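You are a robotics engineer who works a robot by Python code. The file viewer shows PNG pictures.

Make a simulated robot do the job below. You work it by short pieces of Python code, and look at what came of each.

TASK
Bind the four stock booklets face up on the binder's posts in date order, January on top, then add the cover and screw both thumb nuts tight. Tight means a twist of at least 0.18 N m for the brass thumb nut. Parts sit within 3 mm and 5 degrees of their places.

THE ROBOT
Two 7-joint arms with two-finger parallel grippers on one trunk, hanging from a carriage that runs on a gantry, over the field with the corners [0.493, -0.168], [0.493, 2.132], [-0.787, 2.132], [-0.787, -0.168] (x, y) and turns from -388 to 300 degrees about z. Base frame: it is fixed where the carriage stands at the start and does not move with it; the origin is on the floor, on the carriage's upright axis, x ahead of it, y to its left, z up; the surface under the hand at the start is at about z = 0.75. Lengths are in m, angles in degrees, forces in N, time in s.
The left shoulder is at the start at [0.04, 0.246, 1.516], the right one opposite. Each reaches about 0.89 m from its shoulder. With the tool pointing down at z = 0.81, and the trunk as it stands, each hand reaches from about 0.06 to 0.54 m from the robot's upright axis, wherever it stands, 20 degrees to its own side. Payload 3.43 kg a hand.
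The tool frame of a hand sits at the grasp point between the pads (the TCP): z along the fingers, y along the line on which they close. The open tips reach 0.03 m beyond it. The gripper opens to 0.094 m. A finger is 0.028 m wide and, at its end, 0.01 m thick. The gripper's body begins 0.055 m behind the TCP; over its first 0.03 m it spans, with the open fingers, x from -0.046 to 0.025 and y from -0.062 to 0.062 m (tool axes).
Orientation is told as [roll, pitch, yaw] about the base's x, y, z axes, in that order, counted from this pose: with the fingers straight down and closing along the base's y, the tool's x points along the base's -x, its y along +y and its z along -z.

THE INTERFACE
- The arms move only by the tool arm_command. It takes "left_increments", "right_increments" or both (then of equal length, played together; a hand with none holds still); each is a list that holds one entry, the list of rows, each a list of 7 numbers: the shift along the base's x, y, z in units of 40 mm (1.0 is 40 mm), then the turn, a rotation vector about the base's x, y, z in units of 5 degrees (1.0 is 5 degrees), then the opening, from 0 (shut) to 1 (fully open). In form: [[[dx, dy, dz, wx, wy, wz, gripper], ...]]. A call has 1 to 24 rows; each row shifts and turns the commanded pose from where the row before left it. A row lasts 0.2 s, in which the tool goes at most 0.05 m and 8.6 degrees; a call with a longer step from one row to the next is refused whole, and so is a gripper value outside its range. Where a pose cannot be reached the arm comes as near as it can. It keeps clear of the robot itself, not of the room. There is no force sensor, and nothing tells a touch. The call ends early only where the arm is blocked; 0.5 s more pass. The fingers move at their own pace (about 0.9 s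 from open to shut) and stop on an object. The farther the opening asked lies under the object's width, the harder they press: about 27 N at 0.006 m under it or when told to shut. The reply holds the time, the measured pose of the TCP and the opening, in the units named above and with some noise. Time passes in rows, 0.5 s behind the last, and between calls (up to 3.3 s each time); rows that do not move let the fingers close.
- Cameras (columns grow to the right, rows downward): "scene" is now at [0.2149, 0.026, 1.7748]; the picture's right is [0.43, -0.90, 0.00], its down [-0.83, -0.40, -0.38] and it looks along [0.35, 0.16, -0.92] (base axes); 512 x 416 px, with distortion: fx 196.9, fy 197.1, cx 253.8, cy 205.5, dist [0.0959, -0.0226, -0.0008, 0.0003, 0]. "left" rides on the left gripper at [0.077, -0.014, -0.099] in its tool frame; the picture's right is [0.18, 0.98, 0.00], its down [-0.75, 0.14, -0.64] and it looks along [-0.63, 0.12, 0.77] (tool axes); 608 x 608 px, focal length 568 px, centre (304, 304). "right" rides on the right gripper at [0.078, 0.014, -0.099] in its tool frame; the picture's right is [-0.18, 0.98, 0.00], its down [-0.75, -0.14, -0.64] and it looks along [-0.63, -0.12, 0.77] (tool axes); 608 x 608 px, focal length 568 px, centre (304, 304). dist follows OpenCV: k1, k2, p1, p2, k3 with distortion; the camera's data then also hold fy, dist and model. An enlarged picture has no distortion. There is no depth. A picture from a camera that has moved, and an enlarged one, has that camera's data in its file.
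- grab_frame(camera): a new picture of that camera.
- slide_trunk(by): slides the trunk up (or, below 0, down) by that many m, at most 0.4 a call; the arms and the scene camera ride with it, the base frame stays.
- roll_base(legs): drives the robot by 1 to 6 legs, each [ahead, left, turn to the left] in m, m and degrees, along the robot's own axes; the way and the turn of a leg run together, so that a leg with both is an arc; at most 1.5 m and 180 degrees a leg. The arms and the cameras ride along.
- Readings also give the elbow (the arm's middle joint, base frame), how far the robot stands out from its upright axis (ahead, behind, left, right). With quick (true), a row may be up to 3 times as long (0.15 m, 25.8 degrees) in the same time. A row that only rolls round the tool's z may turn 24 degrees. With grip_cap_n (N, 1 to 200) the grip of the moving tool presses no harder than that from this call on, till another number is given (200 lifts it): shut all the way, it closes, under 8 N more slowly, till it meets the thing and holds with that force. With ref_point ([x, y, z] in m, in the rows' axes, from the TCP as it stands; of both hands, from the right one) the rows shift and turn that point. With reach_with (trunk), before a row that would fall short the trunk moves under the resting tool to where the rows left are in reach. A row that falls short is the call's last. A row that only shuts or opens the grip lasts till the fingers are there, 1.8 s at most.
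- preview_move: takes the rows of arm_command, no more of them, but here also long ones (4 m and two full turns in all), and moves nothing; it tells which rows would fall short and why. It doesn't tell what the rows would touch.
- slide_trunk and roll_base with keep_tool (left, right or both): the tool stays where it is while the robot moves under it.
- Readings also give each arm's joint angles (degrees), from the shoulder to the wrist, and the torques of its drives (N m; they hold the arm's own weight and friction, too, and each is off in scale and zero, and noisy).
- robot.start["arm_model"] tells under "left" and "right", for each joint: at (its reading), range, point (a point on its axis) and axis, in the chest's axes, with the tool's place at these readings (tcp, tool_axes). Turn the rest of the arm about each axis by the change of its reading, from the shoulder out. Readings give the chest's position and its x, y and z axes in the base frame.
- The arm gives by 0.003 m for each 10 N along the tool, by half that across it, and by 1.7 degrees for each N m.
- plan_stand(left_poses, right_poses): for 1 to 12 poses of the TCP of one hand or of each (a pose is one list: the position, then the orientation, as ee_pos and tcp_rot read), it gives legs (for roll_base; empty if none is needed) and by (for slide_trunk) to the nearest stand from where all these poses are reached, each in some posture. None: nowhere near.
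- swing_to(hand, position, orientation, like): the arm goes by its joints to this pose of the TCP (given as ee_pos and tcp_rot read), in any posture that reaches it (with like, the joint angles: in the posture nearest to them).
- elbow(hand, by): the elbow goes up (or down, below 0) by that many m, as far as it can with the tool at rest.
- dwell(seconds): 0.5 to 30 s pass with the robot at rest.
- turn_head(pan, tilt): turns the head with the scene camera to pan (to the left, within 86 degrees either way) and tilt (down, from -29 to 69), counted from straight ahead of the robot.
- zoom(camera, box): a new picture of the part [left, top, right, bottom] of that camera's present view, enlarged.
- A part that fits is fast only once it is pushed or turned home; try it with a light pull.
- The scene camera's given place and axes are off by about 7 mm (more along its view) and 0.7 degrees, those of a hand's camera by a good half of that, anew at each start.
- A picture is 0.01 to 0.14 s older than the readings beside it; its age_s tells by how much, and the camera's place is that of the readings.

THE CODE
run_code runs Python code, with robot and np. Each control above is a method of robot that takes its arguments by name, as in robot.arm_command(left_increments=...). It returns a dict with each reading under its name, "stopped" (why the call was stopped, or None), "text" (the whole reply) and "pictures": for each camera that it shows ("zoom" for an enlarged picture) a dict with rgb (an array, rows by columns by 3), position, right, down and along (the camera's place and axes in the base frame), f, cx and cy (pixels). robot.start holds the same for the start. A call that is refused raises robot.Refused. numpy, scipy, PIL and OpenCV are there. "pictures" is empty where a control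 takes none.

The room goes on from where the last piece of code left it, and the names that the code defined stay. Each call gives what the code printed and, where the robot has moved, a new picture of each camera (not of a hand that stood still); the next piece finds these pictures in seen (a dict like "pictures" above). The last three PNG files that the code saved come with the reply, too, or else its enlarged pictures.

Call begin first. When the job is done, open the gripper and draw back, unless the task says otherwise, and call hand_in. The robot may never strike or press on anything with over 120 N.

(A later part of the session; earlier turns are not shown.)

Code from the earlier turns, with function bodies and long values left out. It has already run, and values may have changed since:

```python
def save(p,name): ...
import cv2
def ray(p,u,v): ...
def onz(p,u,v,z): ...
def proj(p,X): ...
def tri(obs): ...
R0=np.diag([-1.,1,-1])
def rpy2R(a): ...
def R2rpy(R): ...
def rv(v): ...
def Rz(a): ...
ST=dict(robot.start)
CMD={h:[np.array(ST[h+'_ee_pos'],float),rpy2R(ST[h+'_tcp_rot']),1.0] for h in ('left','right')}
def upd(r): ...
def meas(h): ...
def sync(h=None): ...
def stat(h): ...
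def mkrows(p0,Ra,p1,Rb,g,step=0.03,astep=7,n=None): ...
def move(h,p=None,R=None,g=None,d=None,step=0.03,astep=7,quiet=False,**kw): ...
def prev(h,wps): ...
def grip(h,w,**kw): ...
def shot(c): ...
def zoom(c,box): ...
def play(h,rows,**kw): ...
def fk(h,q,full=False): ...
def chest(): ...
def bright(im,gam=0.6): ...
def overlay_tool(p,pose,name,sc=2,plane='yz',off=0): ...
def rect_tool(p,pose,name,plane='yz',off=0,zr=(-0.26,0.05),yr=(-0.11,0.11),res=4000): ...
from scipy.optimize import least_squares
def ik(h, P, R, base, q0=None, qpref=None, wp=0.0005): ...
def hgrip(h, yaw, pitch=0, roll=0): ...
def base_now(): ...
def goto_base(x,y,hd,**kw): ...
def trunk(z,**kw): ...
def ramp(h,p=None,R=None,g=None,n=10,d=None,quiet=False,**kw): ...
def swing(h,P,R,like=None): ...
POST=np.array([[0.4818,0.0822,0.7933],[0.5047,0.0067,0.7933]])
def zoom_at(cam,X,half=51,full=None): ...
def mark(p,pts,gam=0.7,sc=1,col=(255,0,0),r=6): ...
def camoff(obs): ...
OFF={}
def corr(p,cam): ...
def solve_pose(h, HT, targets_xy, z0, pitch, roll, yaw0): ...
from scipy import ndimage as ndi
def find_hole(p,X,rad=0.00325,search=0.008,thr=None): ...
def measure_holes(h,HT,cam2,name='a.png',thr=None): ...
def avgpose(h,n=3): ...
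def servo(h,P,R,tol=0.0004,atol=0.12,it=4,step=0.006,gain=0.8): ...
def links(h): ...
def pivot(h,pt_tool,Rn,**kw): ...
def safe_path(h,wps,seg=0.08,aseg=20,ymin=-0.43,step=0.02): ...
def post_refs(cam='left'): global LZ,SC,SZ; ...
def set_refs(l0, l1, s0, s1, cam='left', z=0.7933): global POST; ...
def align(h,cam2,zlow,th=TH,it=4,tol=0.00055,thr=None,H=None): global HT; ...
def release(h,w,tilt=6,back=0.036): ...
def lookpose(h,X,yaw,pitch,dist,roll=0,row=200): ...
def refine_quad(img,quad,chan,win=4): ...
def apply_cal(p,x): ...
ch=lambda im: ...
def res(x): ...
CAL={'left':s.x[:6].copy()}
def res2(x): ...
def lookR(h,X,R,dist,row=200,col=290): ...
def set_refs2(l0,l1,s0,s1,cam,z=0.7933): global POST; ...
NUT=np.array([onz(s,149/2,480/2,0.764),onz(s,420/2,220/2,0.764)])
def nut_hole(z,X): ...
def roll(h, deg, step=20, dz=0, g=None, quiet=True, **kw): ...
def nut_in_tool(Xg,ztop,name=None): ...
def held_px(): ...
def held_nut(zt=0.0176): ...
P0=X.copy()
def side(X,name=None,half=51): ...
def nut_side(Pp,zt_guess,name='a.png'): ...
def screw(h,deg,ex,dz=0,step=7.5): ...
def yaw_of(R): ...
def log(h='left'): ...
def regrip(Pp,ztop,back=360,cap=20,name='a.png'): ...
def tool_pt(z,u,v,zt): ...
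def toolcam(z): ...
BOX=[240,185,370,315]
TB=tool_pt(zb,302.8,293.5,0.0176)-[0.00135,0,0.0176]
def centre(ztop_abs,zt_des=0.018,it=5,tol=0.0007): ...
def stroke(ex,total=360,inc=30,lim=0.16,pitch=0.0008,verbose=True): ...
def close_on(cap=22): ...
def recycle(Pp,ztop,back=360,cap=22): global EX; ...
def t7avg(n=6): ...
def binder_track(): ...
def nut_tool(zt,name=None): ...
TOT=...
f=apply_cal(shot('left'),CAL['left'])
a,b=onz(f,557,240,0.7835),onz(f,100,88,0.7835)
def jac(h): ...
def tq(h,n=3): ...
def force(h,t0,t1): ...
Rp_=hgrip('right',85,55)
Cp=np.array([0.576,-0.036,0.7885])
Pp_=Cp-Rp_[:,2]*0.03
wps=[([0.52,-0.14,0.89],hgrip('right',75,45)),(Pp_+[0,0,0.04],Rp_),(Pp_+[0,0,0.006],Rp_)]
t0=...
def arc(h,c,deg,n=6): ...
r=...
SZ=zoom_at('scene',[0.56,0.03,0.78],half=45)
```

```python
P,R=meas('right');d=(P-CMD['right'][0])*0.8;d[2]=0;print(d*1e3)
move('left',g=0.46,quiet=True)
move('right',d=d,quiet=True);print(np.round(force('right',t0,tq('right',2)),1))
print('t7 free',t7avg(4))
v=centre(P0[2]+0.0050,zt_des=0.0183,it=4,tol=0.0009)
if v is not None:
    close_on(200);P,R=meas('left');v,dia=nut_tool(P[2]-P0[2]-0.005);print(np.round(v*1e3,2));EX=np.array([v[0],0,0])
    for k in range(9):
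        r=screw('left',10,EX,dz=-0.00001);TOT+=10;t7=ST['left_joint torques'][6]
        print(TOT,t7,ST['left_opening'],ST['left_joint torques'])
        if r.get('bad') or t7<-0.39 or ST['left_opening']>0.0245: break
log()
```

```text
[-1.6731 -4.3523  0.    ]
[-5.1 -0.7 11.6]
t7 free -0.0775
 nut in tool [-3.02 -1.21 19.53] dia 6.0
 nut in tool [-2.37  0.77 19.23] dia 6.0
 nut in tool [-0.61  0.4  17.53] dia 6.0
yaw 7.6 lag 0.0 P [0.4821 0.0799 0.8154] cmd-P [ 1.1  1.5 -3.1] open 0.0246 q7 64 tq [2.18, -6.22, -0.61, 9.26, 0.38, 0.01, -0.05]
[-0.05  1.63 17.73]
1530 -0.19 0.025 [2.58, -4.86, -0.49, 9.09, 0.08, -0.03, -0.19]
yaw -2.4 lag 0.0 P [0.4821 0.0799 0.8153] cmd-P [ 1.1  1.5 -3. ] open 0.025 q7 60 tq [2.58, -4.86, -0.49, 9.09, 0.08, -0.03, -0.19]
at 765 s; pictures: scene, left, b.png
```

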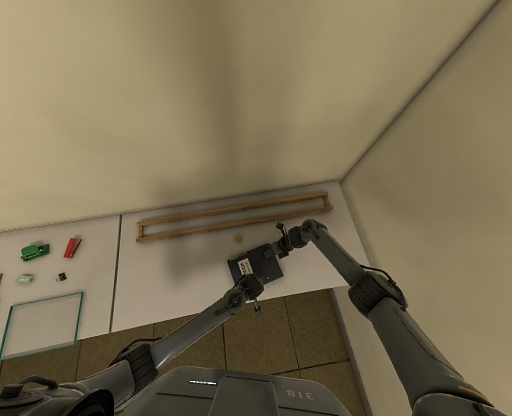

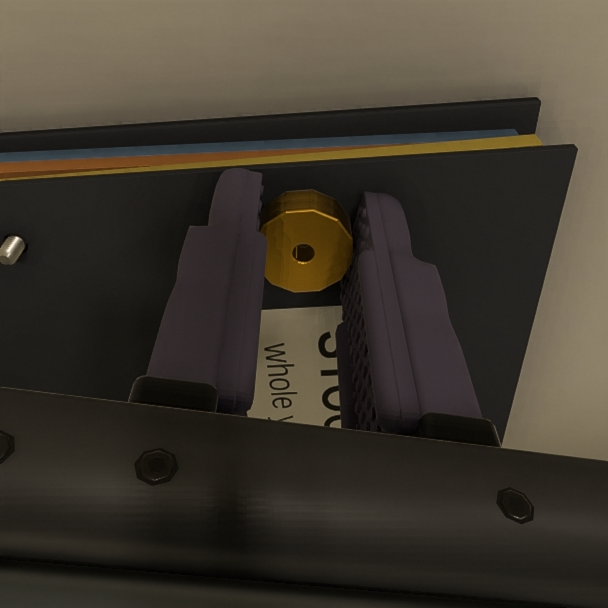

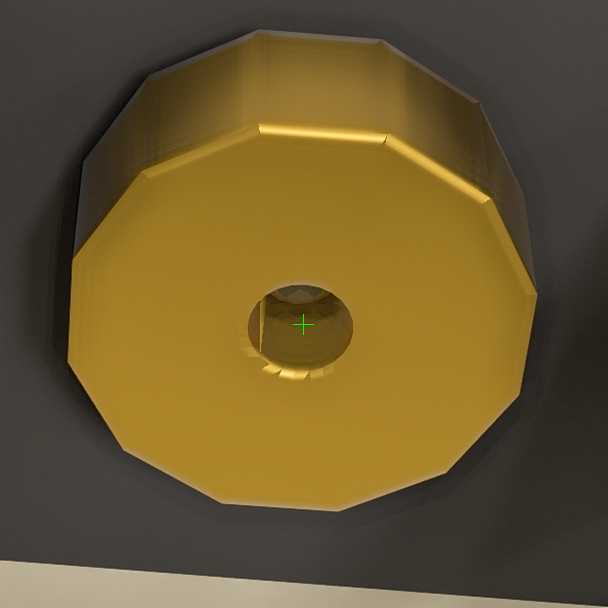

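```python
def nut_phase(zt=0.0177):
    z=zoom('left',BOX);b=cv2.GaussianBlur(z['rgb'].astype(np.float32),(0,0),1.0)
    m=ndi.binary_opening((b[...,2]<0.55*b[...,0])&(b[...,0]>40),iterations=2);lab,n=ndi.label(m);m=ndi.binary_fill_holes(lab==1+np.argmax(ndi.sum(m,lab,range(1,n+1))))
    pts=np.array([tool_pt(z,x+.5,np.nonzero(m[:,x])[0].max()+1,zt)[:2] for x in range(165,425,3) if m[:,x].any()])
    best=None
    for ph in np.arange(0,30,2.0):
        def f(x):
            d=pts-x[:2];a=(np.arctan2(d[:,1],d[:,0])-x[2])%(np.pi/6)-np.pi/12
            return np.r_[(np.hypot(*d.T)*np.cos(a)-x[3])*1e3,(x[3]-0.0127)*1e3*3]
        s=least_squares(f,[0.001,0.0005,np.radians(ph),0.0127],x_scale=[1e-3,1e-3,0.1,1e-3],loss='soft_l1',f_scale=0.1,max_nfev=30)
        if best is None or s.cost<best.cost: best=s
    return round(np.degrees(best.x[2])%30,1),np.round((best.x[:2]-TB[:2])*1e3,1)
print(nut_phase())
for k in range(8):
    r=screw('left',8,EX,dz=0);TOT+=8;t7=ST['left_joint torques'][6]
    print(TOT,t7,ST['left_opening'],nut_phase())
    if r.get('bad') or t7<-0.39: break
log()
```

```text
(np.float64(0.0), array([-0.5, -0. ]))
1538 -0.13 0.0249 (np.float64(21.8), array([-0.8, -0. ]))
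1546 -0.06 0.0238 (np.float64(14.0), array([-0.1,  0. ]))
1554 -0.34 0.0235 (np.float64(6.6), array([-1.1,  0. ]))
1562 -0.3 0.0242 (np.float64(28.6), array([-1.2,  0.1]))
1570 -0.22 0.025 (np.float64(20.5), array([-0.6,  0. ]))
1578 -0.2 0.025 (np.float64(11.8), array([-0.9,  0.1]))
1586 -0.07 0.0246 (np.float64(3.8), array([-0.6,  0.1]))
1594 -0.08 0.0237 (np.float64(25.8), array([-1.3,  0.1]))
yaw -66.5 lag -0.1 P [0.482  0.0798 0.814 ] cmd-P [ 1.3  1.7 -1.7] open 0.0237 q7 32 tq [3.8, -4.74, 1.64, 8.37, 0.25, 0.01, -0.08]
at 771 s; pictures: scene, left, 1281_zoom.png, 1283_zoom.png, 1285_zoom.png
```

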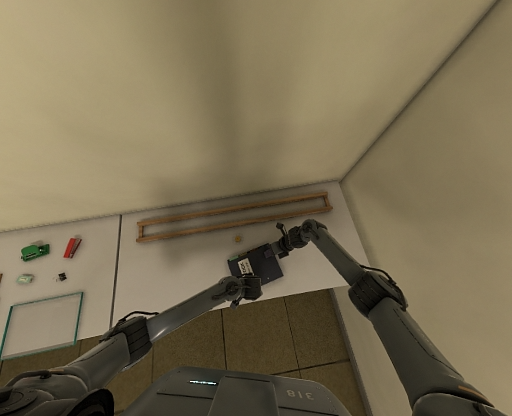

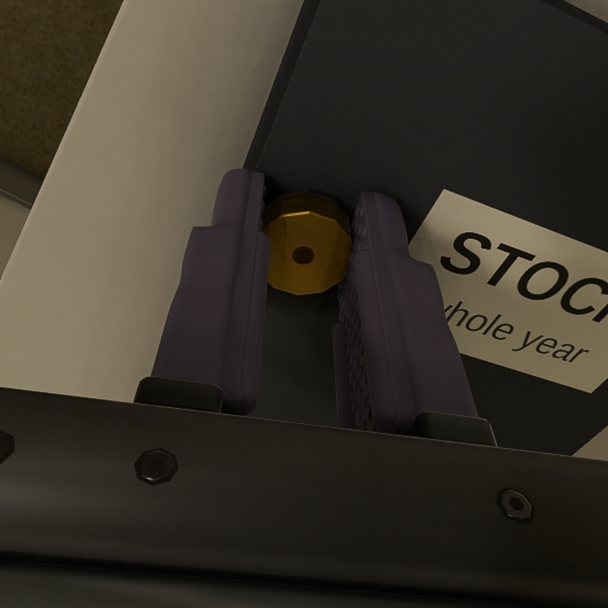

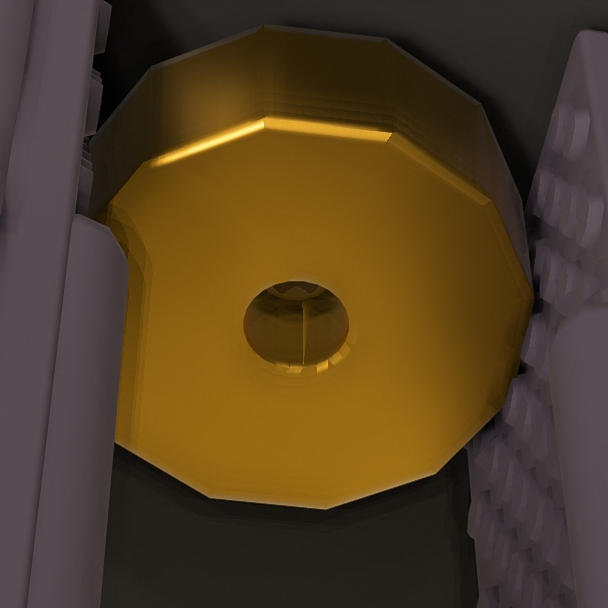

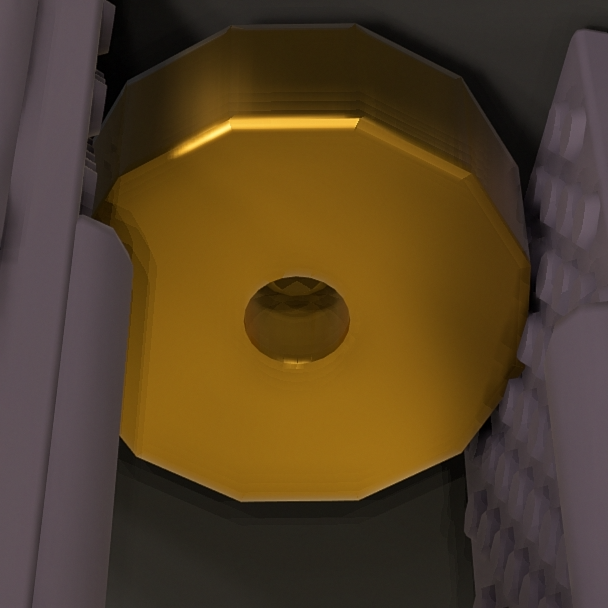

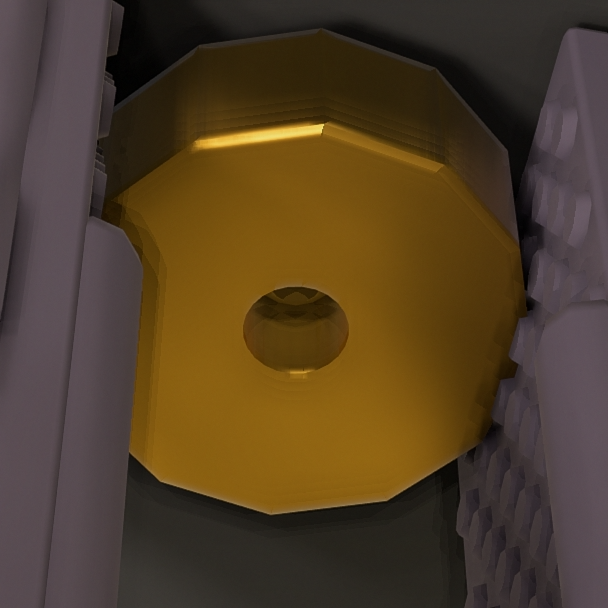

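```python
for k in range(7):
    r=screw('left',2,EX,dz=0);TOT+=2;t7=ST['left_joint torques'][6];ph=nut_phase()
    print(TOT,t7,ST['left_opening'],ph,'abs',round((ph[0]-yaw_of(CMD['left'][1]))%30,1),'rest',round(t7avg(2),2))
log();save(bright(shot('left')['rgb'],0.7),'a.png')
```

```text
1596 -0.21 0.0237 (np.float64(24.5), array([-1.1,  0. ])) abs 2.9 rest -0.18
1598 -0.24 0.0234 (np.float64(22.2), array([-0.9,  0.1])) abs 2.6 rest -0.25
1600 -0.37 0.0236 (np.float64(20.6), array([-0.7,  0. ])) abs 3.0 rest -0.36
1602 -0.35 0.0237 (np.float64(18.5), array([-1.1,  0.1])) abs 2.9 rest -0.3
1604 -0.28 0.0241 (np.float64(17.4), array([-1.3,  0.1])) abs 3.8 rest -0.29
1606 -0.31 0.0239 (np.float64(15.2), array([-1.8,  0.2])) abs 3.6 rest -0.28
1608 -0.32 0.0247 (np.float64(13.2), array([-1.5,  0.1])) abs 3.6 rest -0.27
yaw -79.9 lag 0.5 P [0.4825 0.08   0.814 ] cmd-P [ 0.8  1.5 -1.7] open 0.0247 q7 26 tq [3.92, -3.81, 2.03, 8.32, 0.06, -0.12, -0.25]
at 781 s; pictures: scene, left, a.png
```

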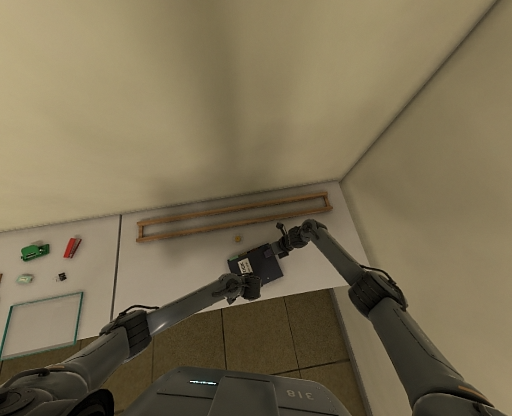

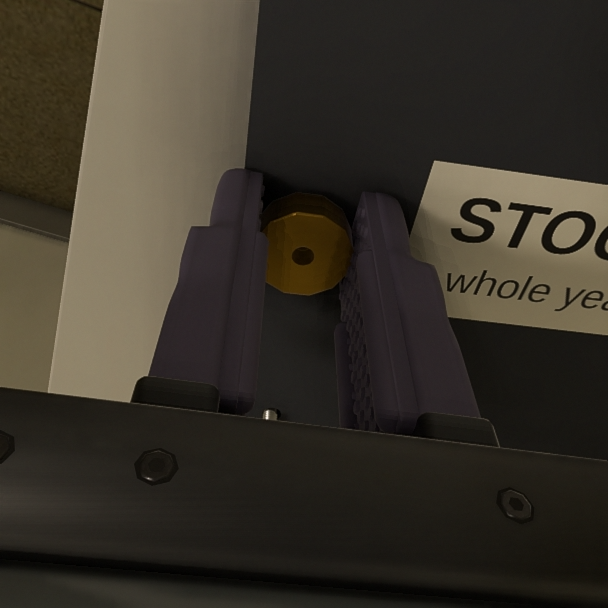

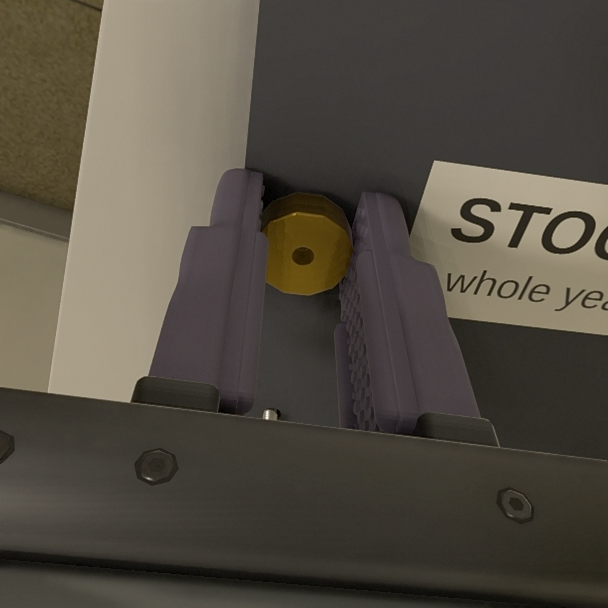

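```python
stat('left');stat('right');print(CMD)
save(shot('scene'),'a.png');save(bright(shot('left')['rgb'],0.7),'b.png');save(bright(shot('right')['rgb'],0.7),'c.png')
```

```text
left pos [0.4825 0.08   0.814 ] rpy [0.2, -0.2, -79.9] open 0.0247 err mm [-0.8 -1.5  1.7] deg [-0.2  0.   0.5] 
   q [3.9, 15.6, -64.0, 83.0, -28.0, -68.1, 25.8] tq [3.92, -3.81, 2.03, 8.32, 0.06, -0.12, -0.25] elb [0.4334, 0.3982, 1.1588]
right pos [ 0.607  -0.026   0.8124] rpy [-35.3, 0.0, -168.8] open 0.0 err mm [-0.2 -1.4  3.8] deg [ 0.3  0.1 -0.4] 
   q [29.6, 13.2, -59.6, 43.7, -60.4, -8.0, -113.0] tq [10.49, 1.48, 2.8, 1.65, 0.56, -0.98, 0.2] elb [0.4144, -0.2267, 1.2036]
{'left': [array([0.4833, 0.0815, 0.8123]), array([[-0.1664,  0.9861,  0.0041],
       [ 0.9861,  0.1664,  0.0004],
       [-0.0003,  0.0041, -1.    ]]), 0.0], 'right': [array([ 0.6072, -0.0246,  0.8086]), array([[ 0.9796,  0.1647, -0.1153],
       [ 0.2011, -0.8024,  0.5619],
       [-0.    , -0.5736, -0.8192]]), 0.0]}
at 781 s; pictures: a.png, b.png, c.png
```

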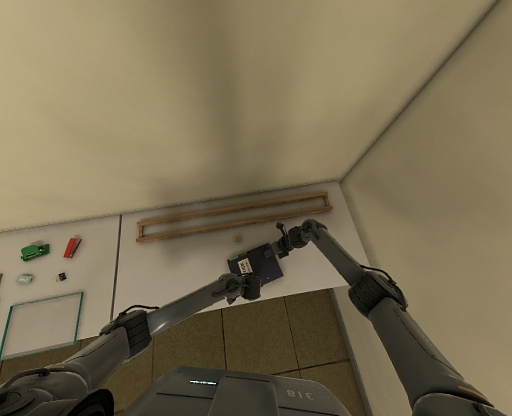

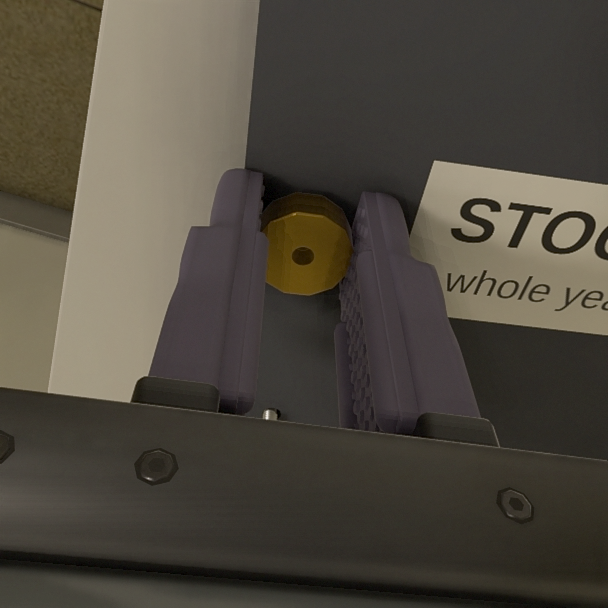

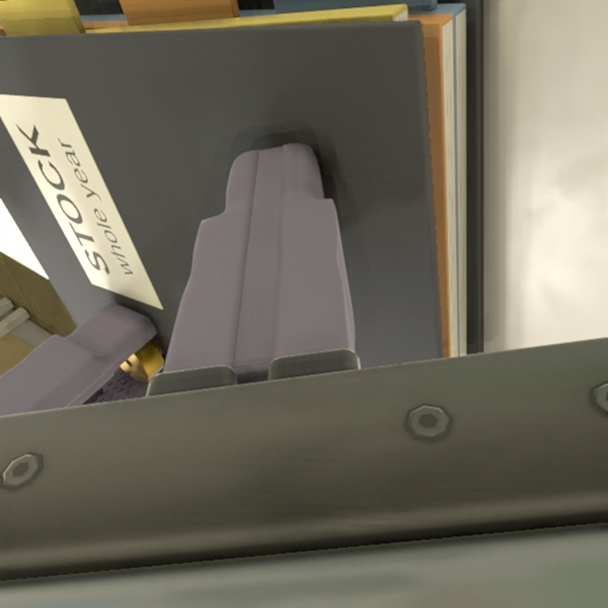

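```python
move('left',g=0.5,quiet=True);upd(robot.dwell(seconds=0.5));stat('left')
save(bright(shot('left')['rgb'],0.7),'a.png')
move('left',d=[0,0,0.05],step=0.015)
move('right',d=[0,0,0.03],step=0.01)
save(bright(shot('left')['rgb'],0.7),'b.png');save(bright(shot('right')['rgb'],0.7),'c.png')
```

```text
left pos [0.4812 0.0804 0.8154] rpy [0.2, -0.2, -80.4] open 0.0475 err mm [-2.1 -1.1  3.1] deg [-0.2  0.   0. ] 
   q [4.0, 15.6, -64.3, 83.0, -28.1, -68.0, 25.6] tq [4.22, -3.48, 1.89, 8.53, 0.31, -0.14, -0.07] elb [0.4334, 0.3982, 1.1588]
left pos [0.4813 0.0796 0.8666] rpy [0.2, -0.2, -80.2] open 0.0475 err mm [-2.  -1.9  4.3] deg [-0.2  0.   0.2] 
   q [-1.4, 15.8, -56.0, 93.6, -35.4, -77.1, 26.2] tq [3.7, -4.23, 1.32, 8.75, 0.42, -0.08, -0.06] elb [0.4085, 0.4125, 1.1567]
right pos [ 0.6083 -0.0248  0.8406] rpy [-34.9, -0.2, -168.3] open 0.0 err mm [ 1.1 -0.2  2. ] deg [-0.1  0.2  0.1] 
   q [27.6, 16.5, -55.8, 53.5, -64.0, -13.3, -108.8] tq [13.32, -0.15, 4.46, 4.55, -0.72, 0.5, 0.2] elb [0.4015, -0.2393, 1.2027]
at 784 s; pictures: scene, right, left, a.png, b.png, c.png
```

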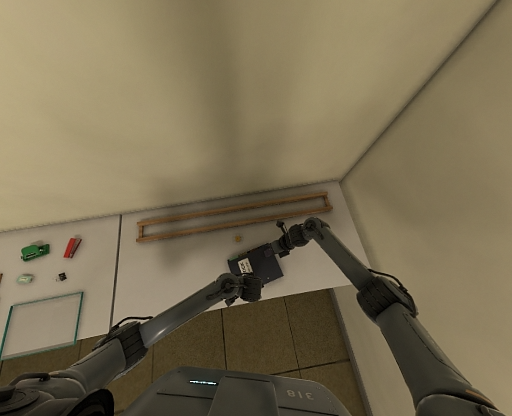

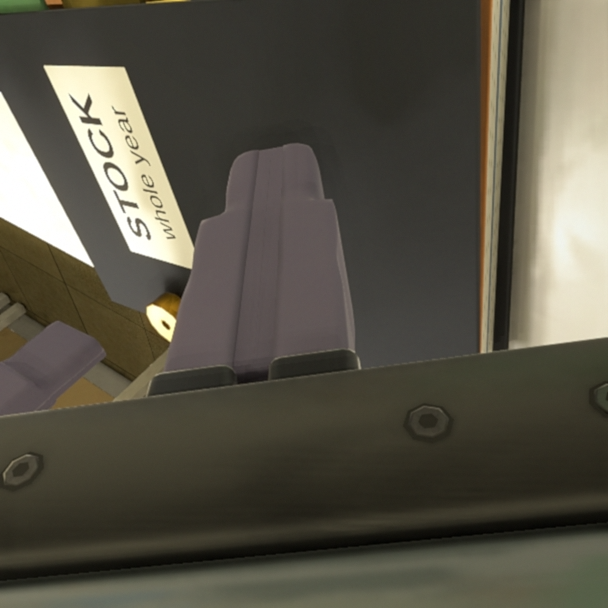

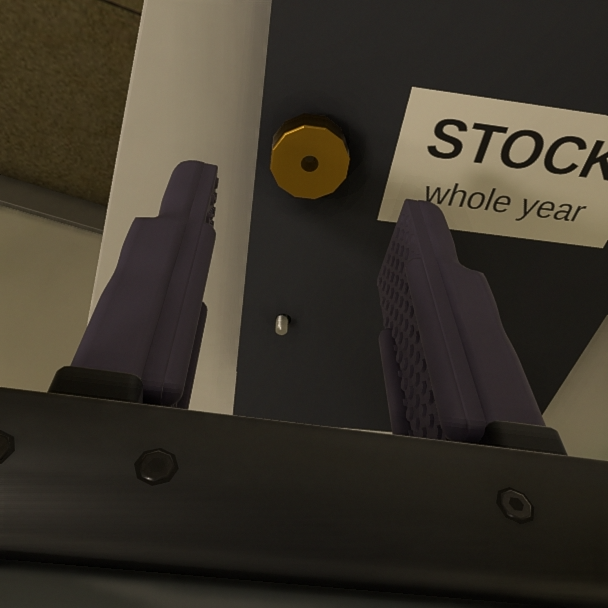

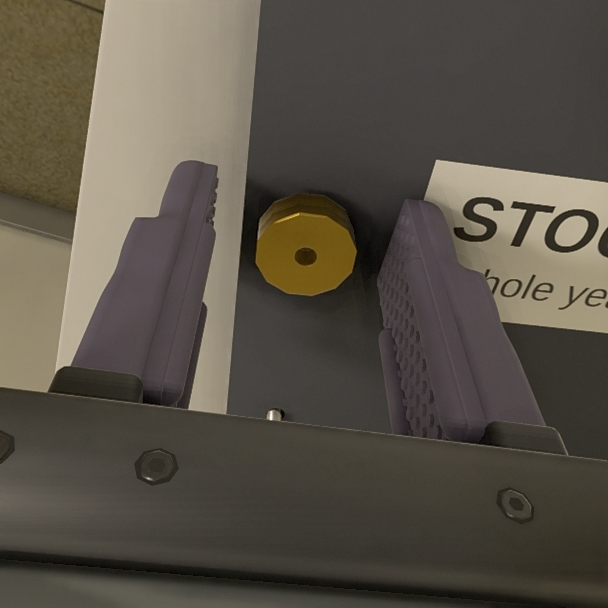

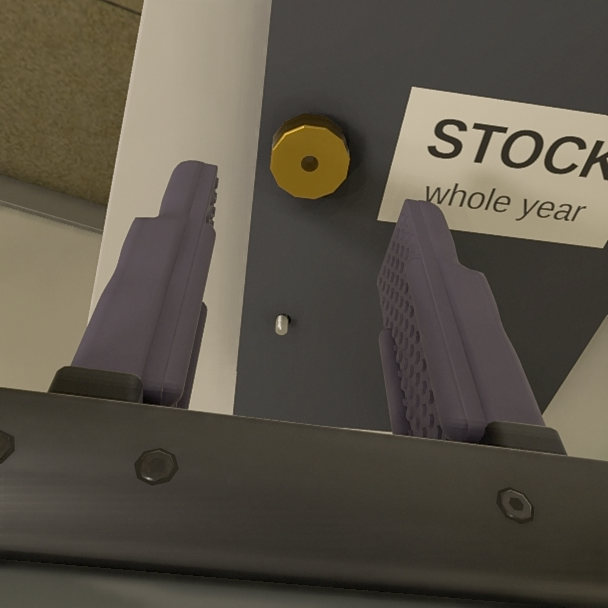

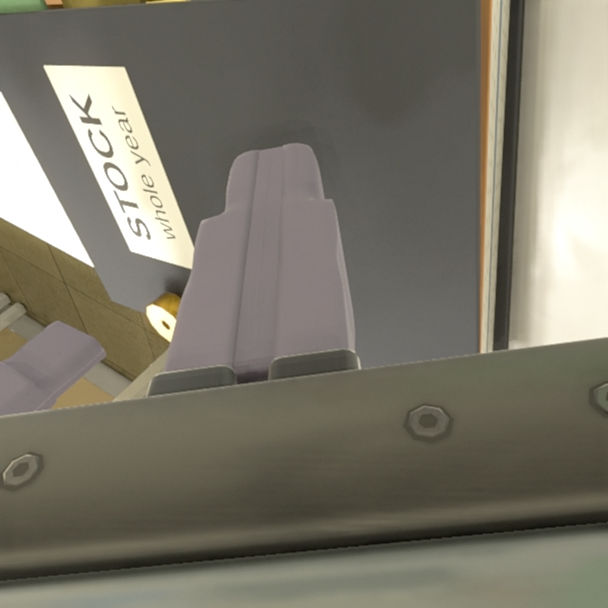

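```python
z=apply_cal(zoom_at('left',[0.5,0.002,0.7927],half=51),CAL['left']);save(mark(z,[[0.5,0.002,0.7927]]),'a.png')
P1g=np.array([0.5,0.002,0.7927])
Rr=hgrip('right',60,25);Pr=lookR('right',P1g+[0,0.02,0],Rr,0.33,row=180);print(Pr,OFF)
print(prev('right',[(CMD['right'][0]+[0,-0.12,0.04],CMD['right'][1]),(Pr,Rr)]))
print(NUT,POST,P0,base_now())
```

```text
[ 0.4695 -0.1738  0.854 ] {'left': array([0.0052, 0.0021, 0.0001]), 'scene': array([ 0.0012, -0.0006,  0.0001]), 'right': array([-0.0083, -0.0012, -0.0057])}
every row is in reach
{'stopped': None, 'text': 'every row is in reach', 'every row is in reach': '', 'pictures': {}}
[[0.5906 0.2575 0.764 ]
 [0.7078 0.1153 0.764 ]] [[0.4821 0.0817 0.7933]
 [0.5046 0.0061 0.7933]] [0.479  0.0812 0.7927] (0.2802, 0.1183, 1.4884, -15.0)
at 784 s; pictures: scene, a.png
```

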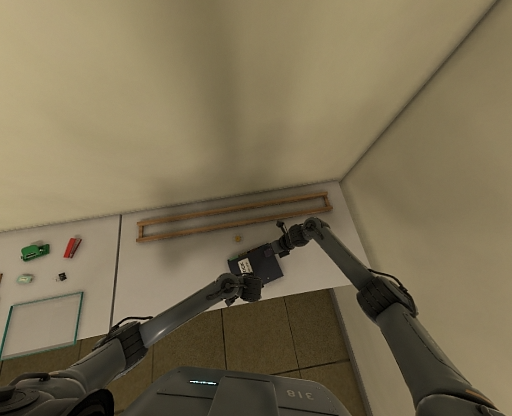

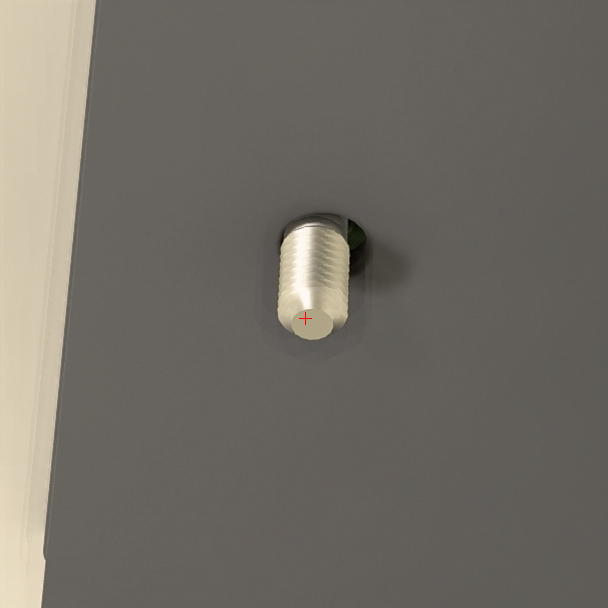

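```python
P1=onz(z,313,324.5,0.7927);print(P1)
obs1=[(z,313,324.5)]
ok=safe_path('right',[(CMD['right'][0]+[0,-0.12,0.04],CMD['right'][1]),(Pr,Rr)])
print(ok)
for yaw in (-80,-45,0,30):
    print(yaw,prev('left',[([0.56,0.10,0.87],Rz(-80)@R0),([0.707,0.116,0.85],Rz(yaw)@R0),([0.707,0.116,0.7815],Rz(yaw)@R0)])['text'][:300])
save(bright(shot('right')['rgb'],0.7),'c.png')
```

```text
[0.5007 0.0017 0.7927]
right pos [ 0.4681 -0.1744  0.8559] rpy [-65.0, 0.1, 150.0] open 0.0 err mm [-1.4 -0.6  1.9] deg [-0.1 -0.1  0. ] 
   q [-9.1, 37.9, -25.9, 65.1, -53.6, 29.9, -107.9] tq [3.65, 9.2, 4.14, 3.39, -0.91, 0.81, 0.21] elb [0.1899, -0.3169, 1.2129]
True
every row is in reach
-80 every row is in reach
every row is in reach
-45 every row is in reach
every row is in reach
0 every row is in reach
every row is in reach
30 every row is in reach
at 790 s; pictures: scene, right, c.png
```

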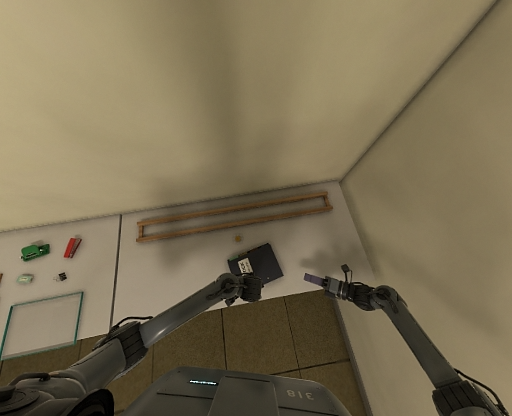

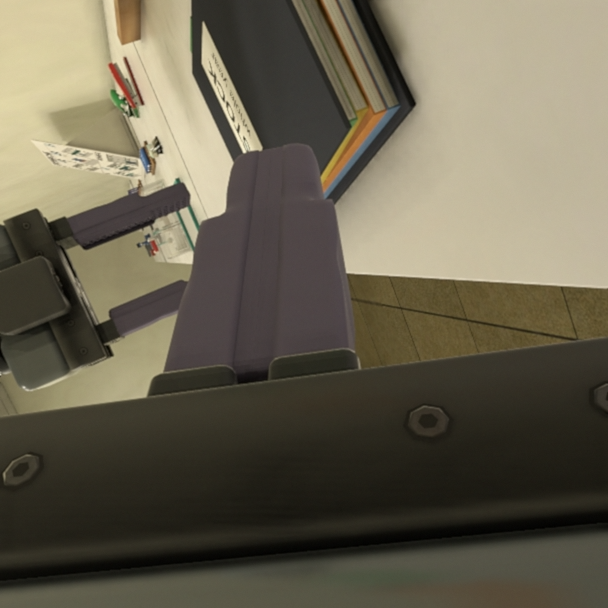

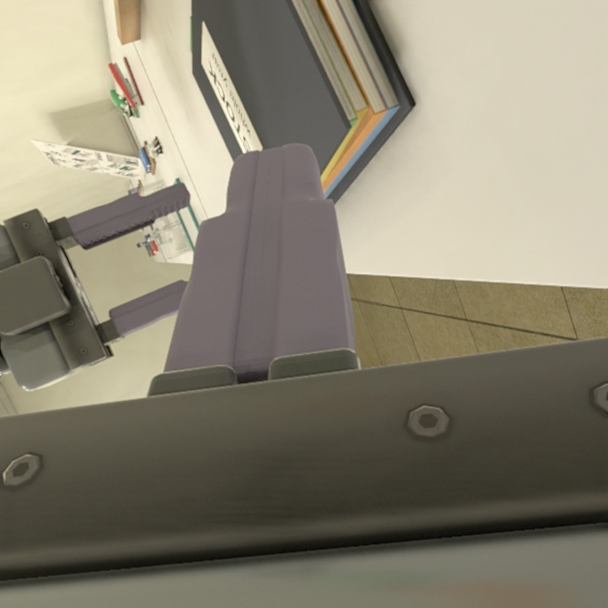

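```python
move('right',g=1.0,quiet=True)
safe_path('left',[([0.56,0.10,0.875],Rz(-60)@R0),([0.707,0.116,0.85],Rz(10)@R0)])
move('left',g=0.55,d=[0,0,-0.025])
z=apply_cal(zoom_at('left',NUT[1],half=80),CAL['left']);save(mark(z,[NUT[1]]),'a.png')
e=nut_hole(z,NUT[1]);print(e,onz(z,e[0][0]+.5,e[0][1]+.5,0.764))
```

```text
left pos [0.7055 0.1148 0.8528] rpy [-0.5, 0.1, 9.6] open 0.0475 err mm [-1.5 -1.2  2.8] deg [-0.5  0.  -0.4] 
   q [4.2, 0.4, -20.7, 73.4, -9.7, -76.8, 54.5] tq [7.24, -3.17, 0.18, 9.35, 0.34, -0.07, -0.1] elb [0.4296, 0.325, 1.1532]
left pos [0.7062 0.1152 0.8278] rpy [-0.5, 0.0, 9.6] open 0.0514 err mm [-0.8 -0.8  2.8] deg [-0.5 -0.1 -0.4] 
   q [5.9, 0.1, -21.6, 67.3, -8.7, -72.3, 54.3] tq [8.1, -4.32, 0.74, 8.66, 0.42, -0.11, -0.04] elb [0.4388, 0.3188, 1.1527]
((311.4983215332031, 345.1524963378906), (63.289676666259766, 69.34022521972656), 91.28202056884766) [0.7082 0.1166 0.764 ]
at 801 s; pictures: scene, right, left, a.png
```

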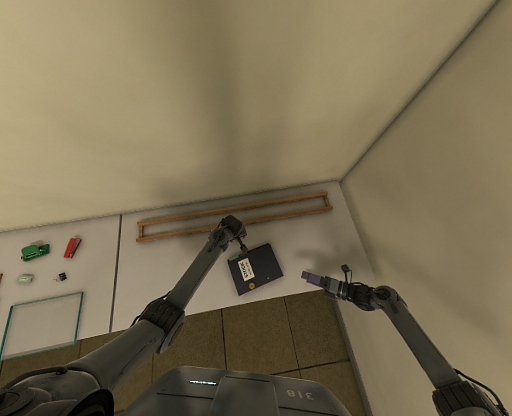

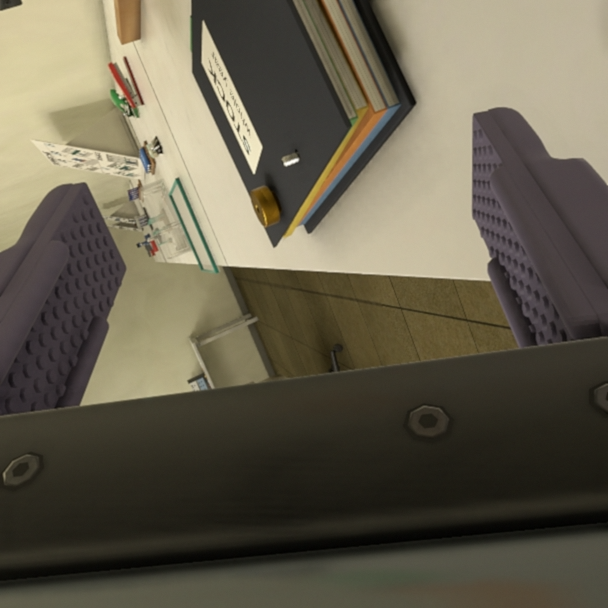

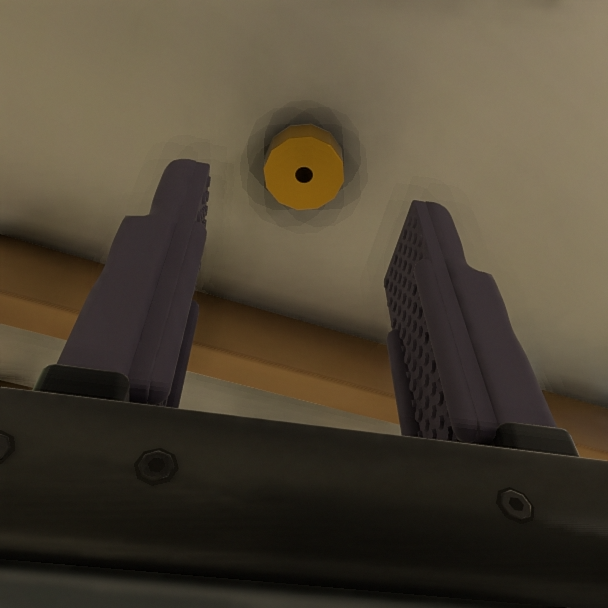

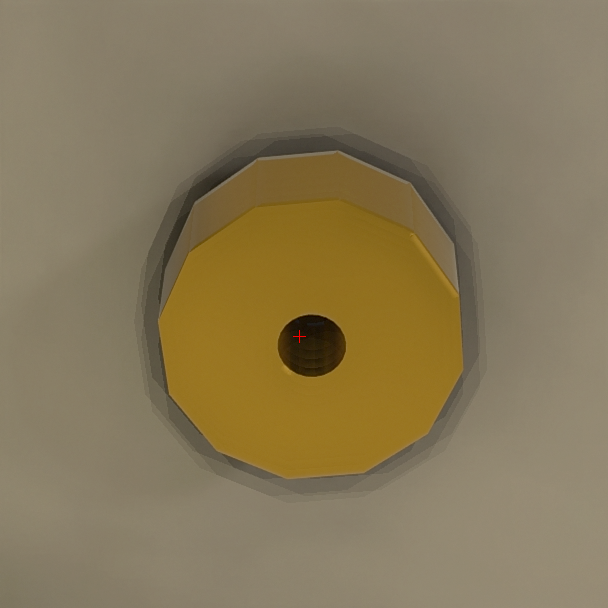

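```python
N2=np.array([0.7082,0.1166,0.764])
V=[(337,200),(410,229),(459,296),(463,372),(432,437),(365,472),(287,478),(215,449),(168,389),(160,318),(190,249),(258,206)]
Vb=np.array([onz(z,u,v,0.764)-N2 for u,v in V]);ang=np.degrees(np.arctan2(Vb[:,1],Vb[:,0]));print(np.round(ang%30,1),np.round(np.hypot(Vb[:,0],Vb[:,1])*1e3,1))
print('TB',TB)
Rn=Rz(10)@R0
servo('left',[N2[0]+0.0005,N2[1],0.795],Rn,it=2)
servo('left',[N2[0]+0.0005,N2[1],0.7818],Rn,it=3)
v,P,R=nut_in_tool(N2,0.764,'a.png');print(v*1e3,P)
P,R=meas('left');v2,dia=nut_tool(P[2]-0.764,'b.png');print(v2*1e3,dia)
stat('left')
```

```text
[11.2 12.7 10.6  9.6 10.6 11.4 10.7  9.9  8.7  9.1  9.3  9.6] [12.9 13.1 13.  13.  13.5 13.  12.9 12.9 12.9 12.8 13.1 13. ]
TB [0.0009 0.0005 0.    ]
servo 1 err mm [ 0.8  0.1 -0.4] deg [0.14 0.33 0.3 ] cmd-meas [ 0.2  1.5 -2. ]
servo 2 err mm [ 0.7  -0.3  -1.25] deg [ 0.12 -0.08  0.2 ] cmd-meas [ 0.3  1.6 -2.2]
[ 0.195  -0.5848 16.5487] [0.7094 0.1163 0.7805]
[ 0.647   0.3288 16.6   ] 0.0059611667361049135
left pos [0.7094 0.1163 0.7806] rpy [0.1, -0.1, 10.2] open 0.0514 err mm [-0.3 -1.6  2.2] deg [-0.  -0.   0.2] 
   q [10.9, -1.5, -23.2, 52.7, -6.3, -63.1, 53.7] tq [8.29, -4.24, 0.64, 8.27, 0.28, -0.08, -0.04] elb [0.4648, 0.3009, 1.1607]
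at 811 s; pictures: scene, left, a.png, b.png
```

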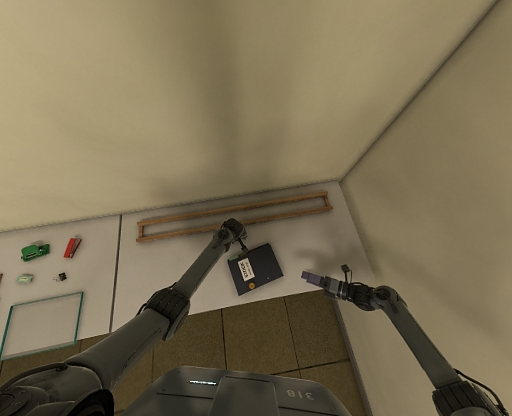

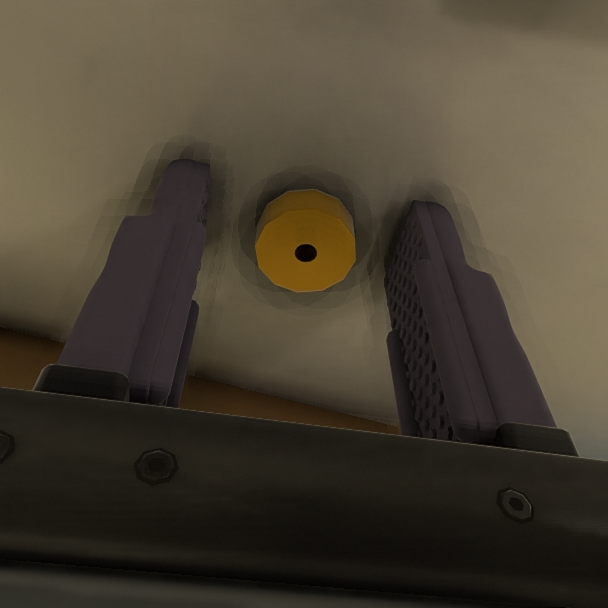

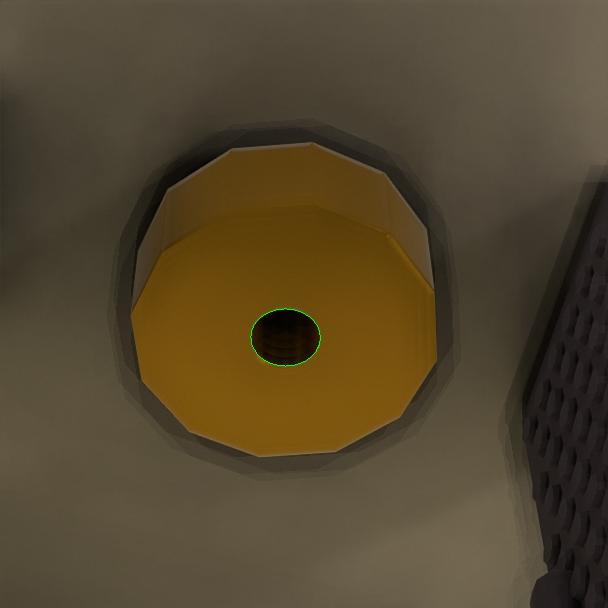

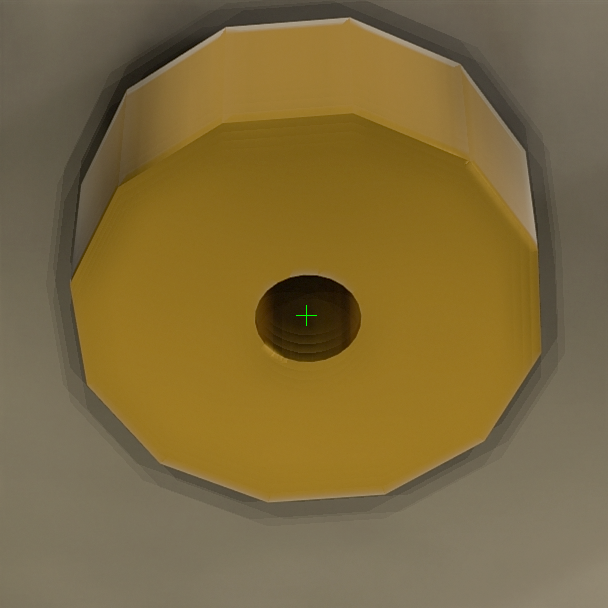

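```python
move('left',d=[0,0,0.0008],quiet=True)
roll('left',-15,step=5)
upd(robot.dwell(seconds=0.5));P,R=meas('left');v2,dia=nut_tool(P[2]-0.764,'b.png');print(v2*1e3,dia,P)
if np.hypot(*v2[:2])<0.0015:
    move('left',g=0.30,quiet=True);ramp('left',g=0.0,n=5,quiet=True,grip_cap_n=200);upd(robot.dwell(seconds=0.8));stat('left')
    px,zz=held_px();print(px)
    move('left',d=[0,0,0.005],step=0.002);px,zz=held_px();print(px);save(bright(zz['rgb'],0.7),'a.png')
```

```text
[-0.2342 -0.8046 18.6   ] 0.006082605060182681 [0.7084 0.1166 0.7826]
left pos [0.7085 0.1166 0.7827] rpy [0.1, -0.1, 25.1] open 0.0249 err mm [-1.2 -1.3  3.5] deg [-0.  -0.   0.1] 
   q [9.7, -2.9, -20.8, 53.4, -1.7, -63.5, 62.4] tq [8.09, -4.75, 0.29, 8.32, 0.32, -0.09, -0.06] elb [0.4576, 0.2962, 1.1626]
[296.8 305.8]
left pos [0.7075 0.1177 0.7866] rpy [0.1, -0.1, 25.1] open 0.0249 err mm [-2.2 -0.2  2.4] deg [-0.  -0.   0.1] 
   q [9.4, -2.8, -20.7, 54.6, -1.8, -64.4, 62.4] tq [8.61, -5.39, 0.48, 8.34, 0.24, -0.18, -0.12] elb [0.4578, 0.2958, 1.1601]
[443.  259.3]
at 817 s; pictures: scene, left, b.png, a.png
```

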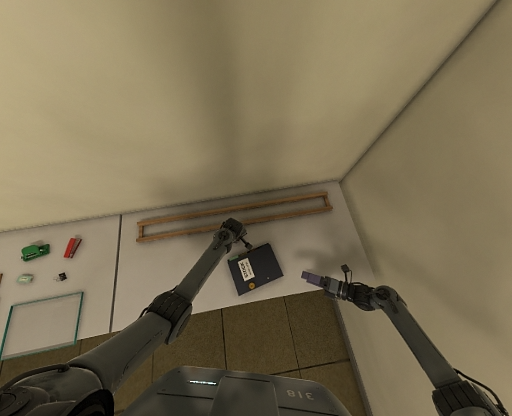

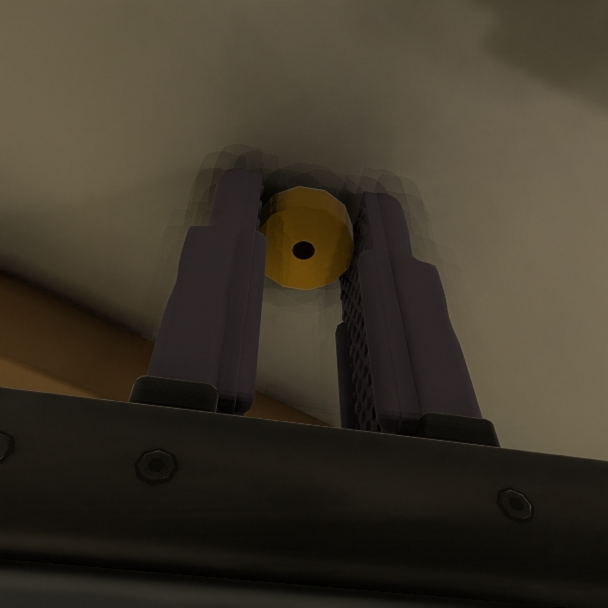

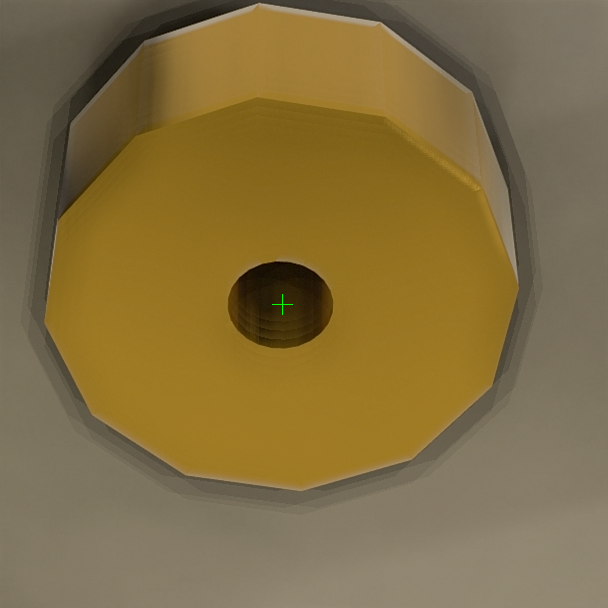

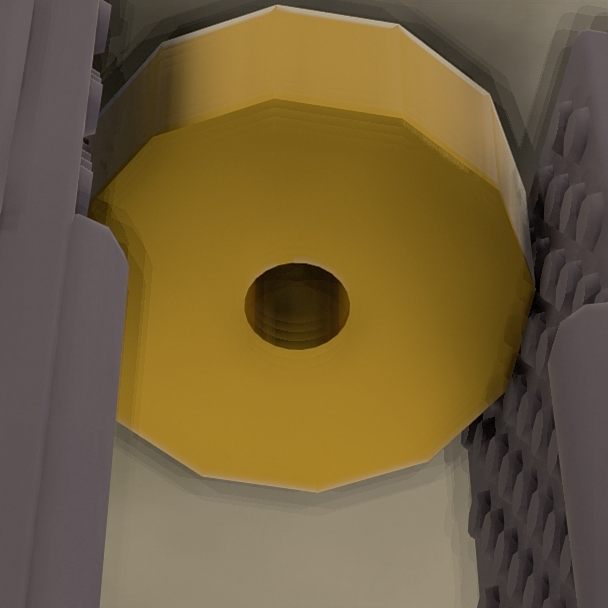

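```python
move('left',d=[0,0,-0.005],step=0.002)
move('left',g=0.5,quiet=True)
roll('left',22.5,step=5)
upd(robot.dwell(seconds=0.5));P,R=meas('left');v2,dia=nut_tool(P[2]-0.764,'b.png');print(v2*1e3,dia,P)
v=centre(0.764,zt_des=0.0178,tol=0.0008)
if v is not None and np.hypot(*v[:2])<0.0015:
    move('left',g=0.30,quiet=True);ramp('left',g=0.0,n=5,quiet=True,grip_cap_n=200);upd(robot.dwell(seconds=0.8));stat('left')
    Pg,Rg=avgpose('left',2)
    px,zz=held_px();print(px);save(bright(zz['rgb'],0.7),'c.png')
    move('left',d=[0,0,0.005],step=0.002);px,zz=held_px();print(px);save(bright(zz['rgb'],0.7),'a.png')
```

```text
left pos [0.7101 0.1172 0.7825] rpy [0.1, -0.1, 25.1] open 0.0249 err mm [ 0.4 -0.7  3.3] deg [-0.  -0.   0.1] 
   q [9.9, -3.0, -20.7, 53.2, -1.7, -63.5, 62.3] tq [8.13, -4.57, 0.7, 7.24, 0.3, 0.15, -0.09] elb [0.4556, 0.2988, 1.1603]
[-0.4153 -0.0484 18.    ] 0.006095082889792713 [0.7097 0.1172 0.782 ]
 nut in tool [-0.47  0.04 18.  ] dia 6.1
left pos [0.7096 0.1171 0.782 ] rpy [0.1, 0.0, 2.4] open 0.0234 err mm [-0.1 -0.8  2.8] deg [-0.   0.  -0.1] 
   q [11.6, 0.1, -25.3, 52.6, -10.7, -62.7, 51.5] tq [8.79, -3.86, 1.01, 8.16, 0.32, -0.09, -0.06] elb [0.4719, 0.3102, 1.1602]
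[409.8 275.4]
left pos [0.7101 0.1161 0.7854] rpy [0.1, 0.0, 2.4] open 0.0234 err mm [ 0.4 -1.8  1.2] deg [-0.   0.  -0.1] 
   q [11.1, 0.2, -25.1, 54.1, -10.9, -63.7, 51.6] tq [8.27, -3.5, 1.17, 8.33, 0.26, -0.16, -0.07] elb [0.4672, 0.3123, 1.1629]
[296.4 317.4]
at 826 s; pictures: scene, left, b.png, c.png, a.png
```

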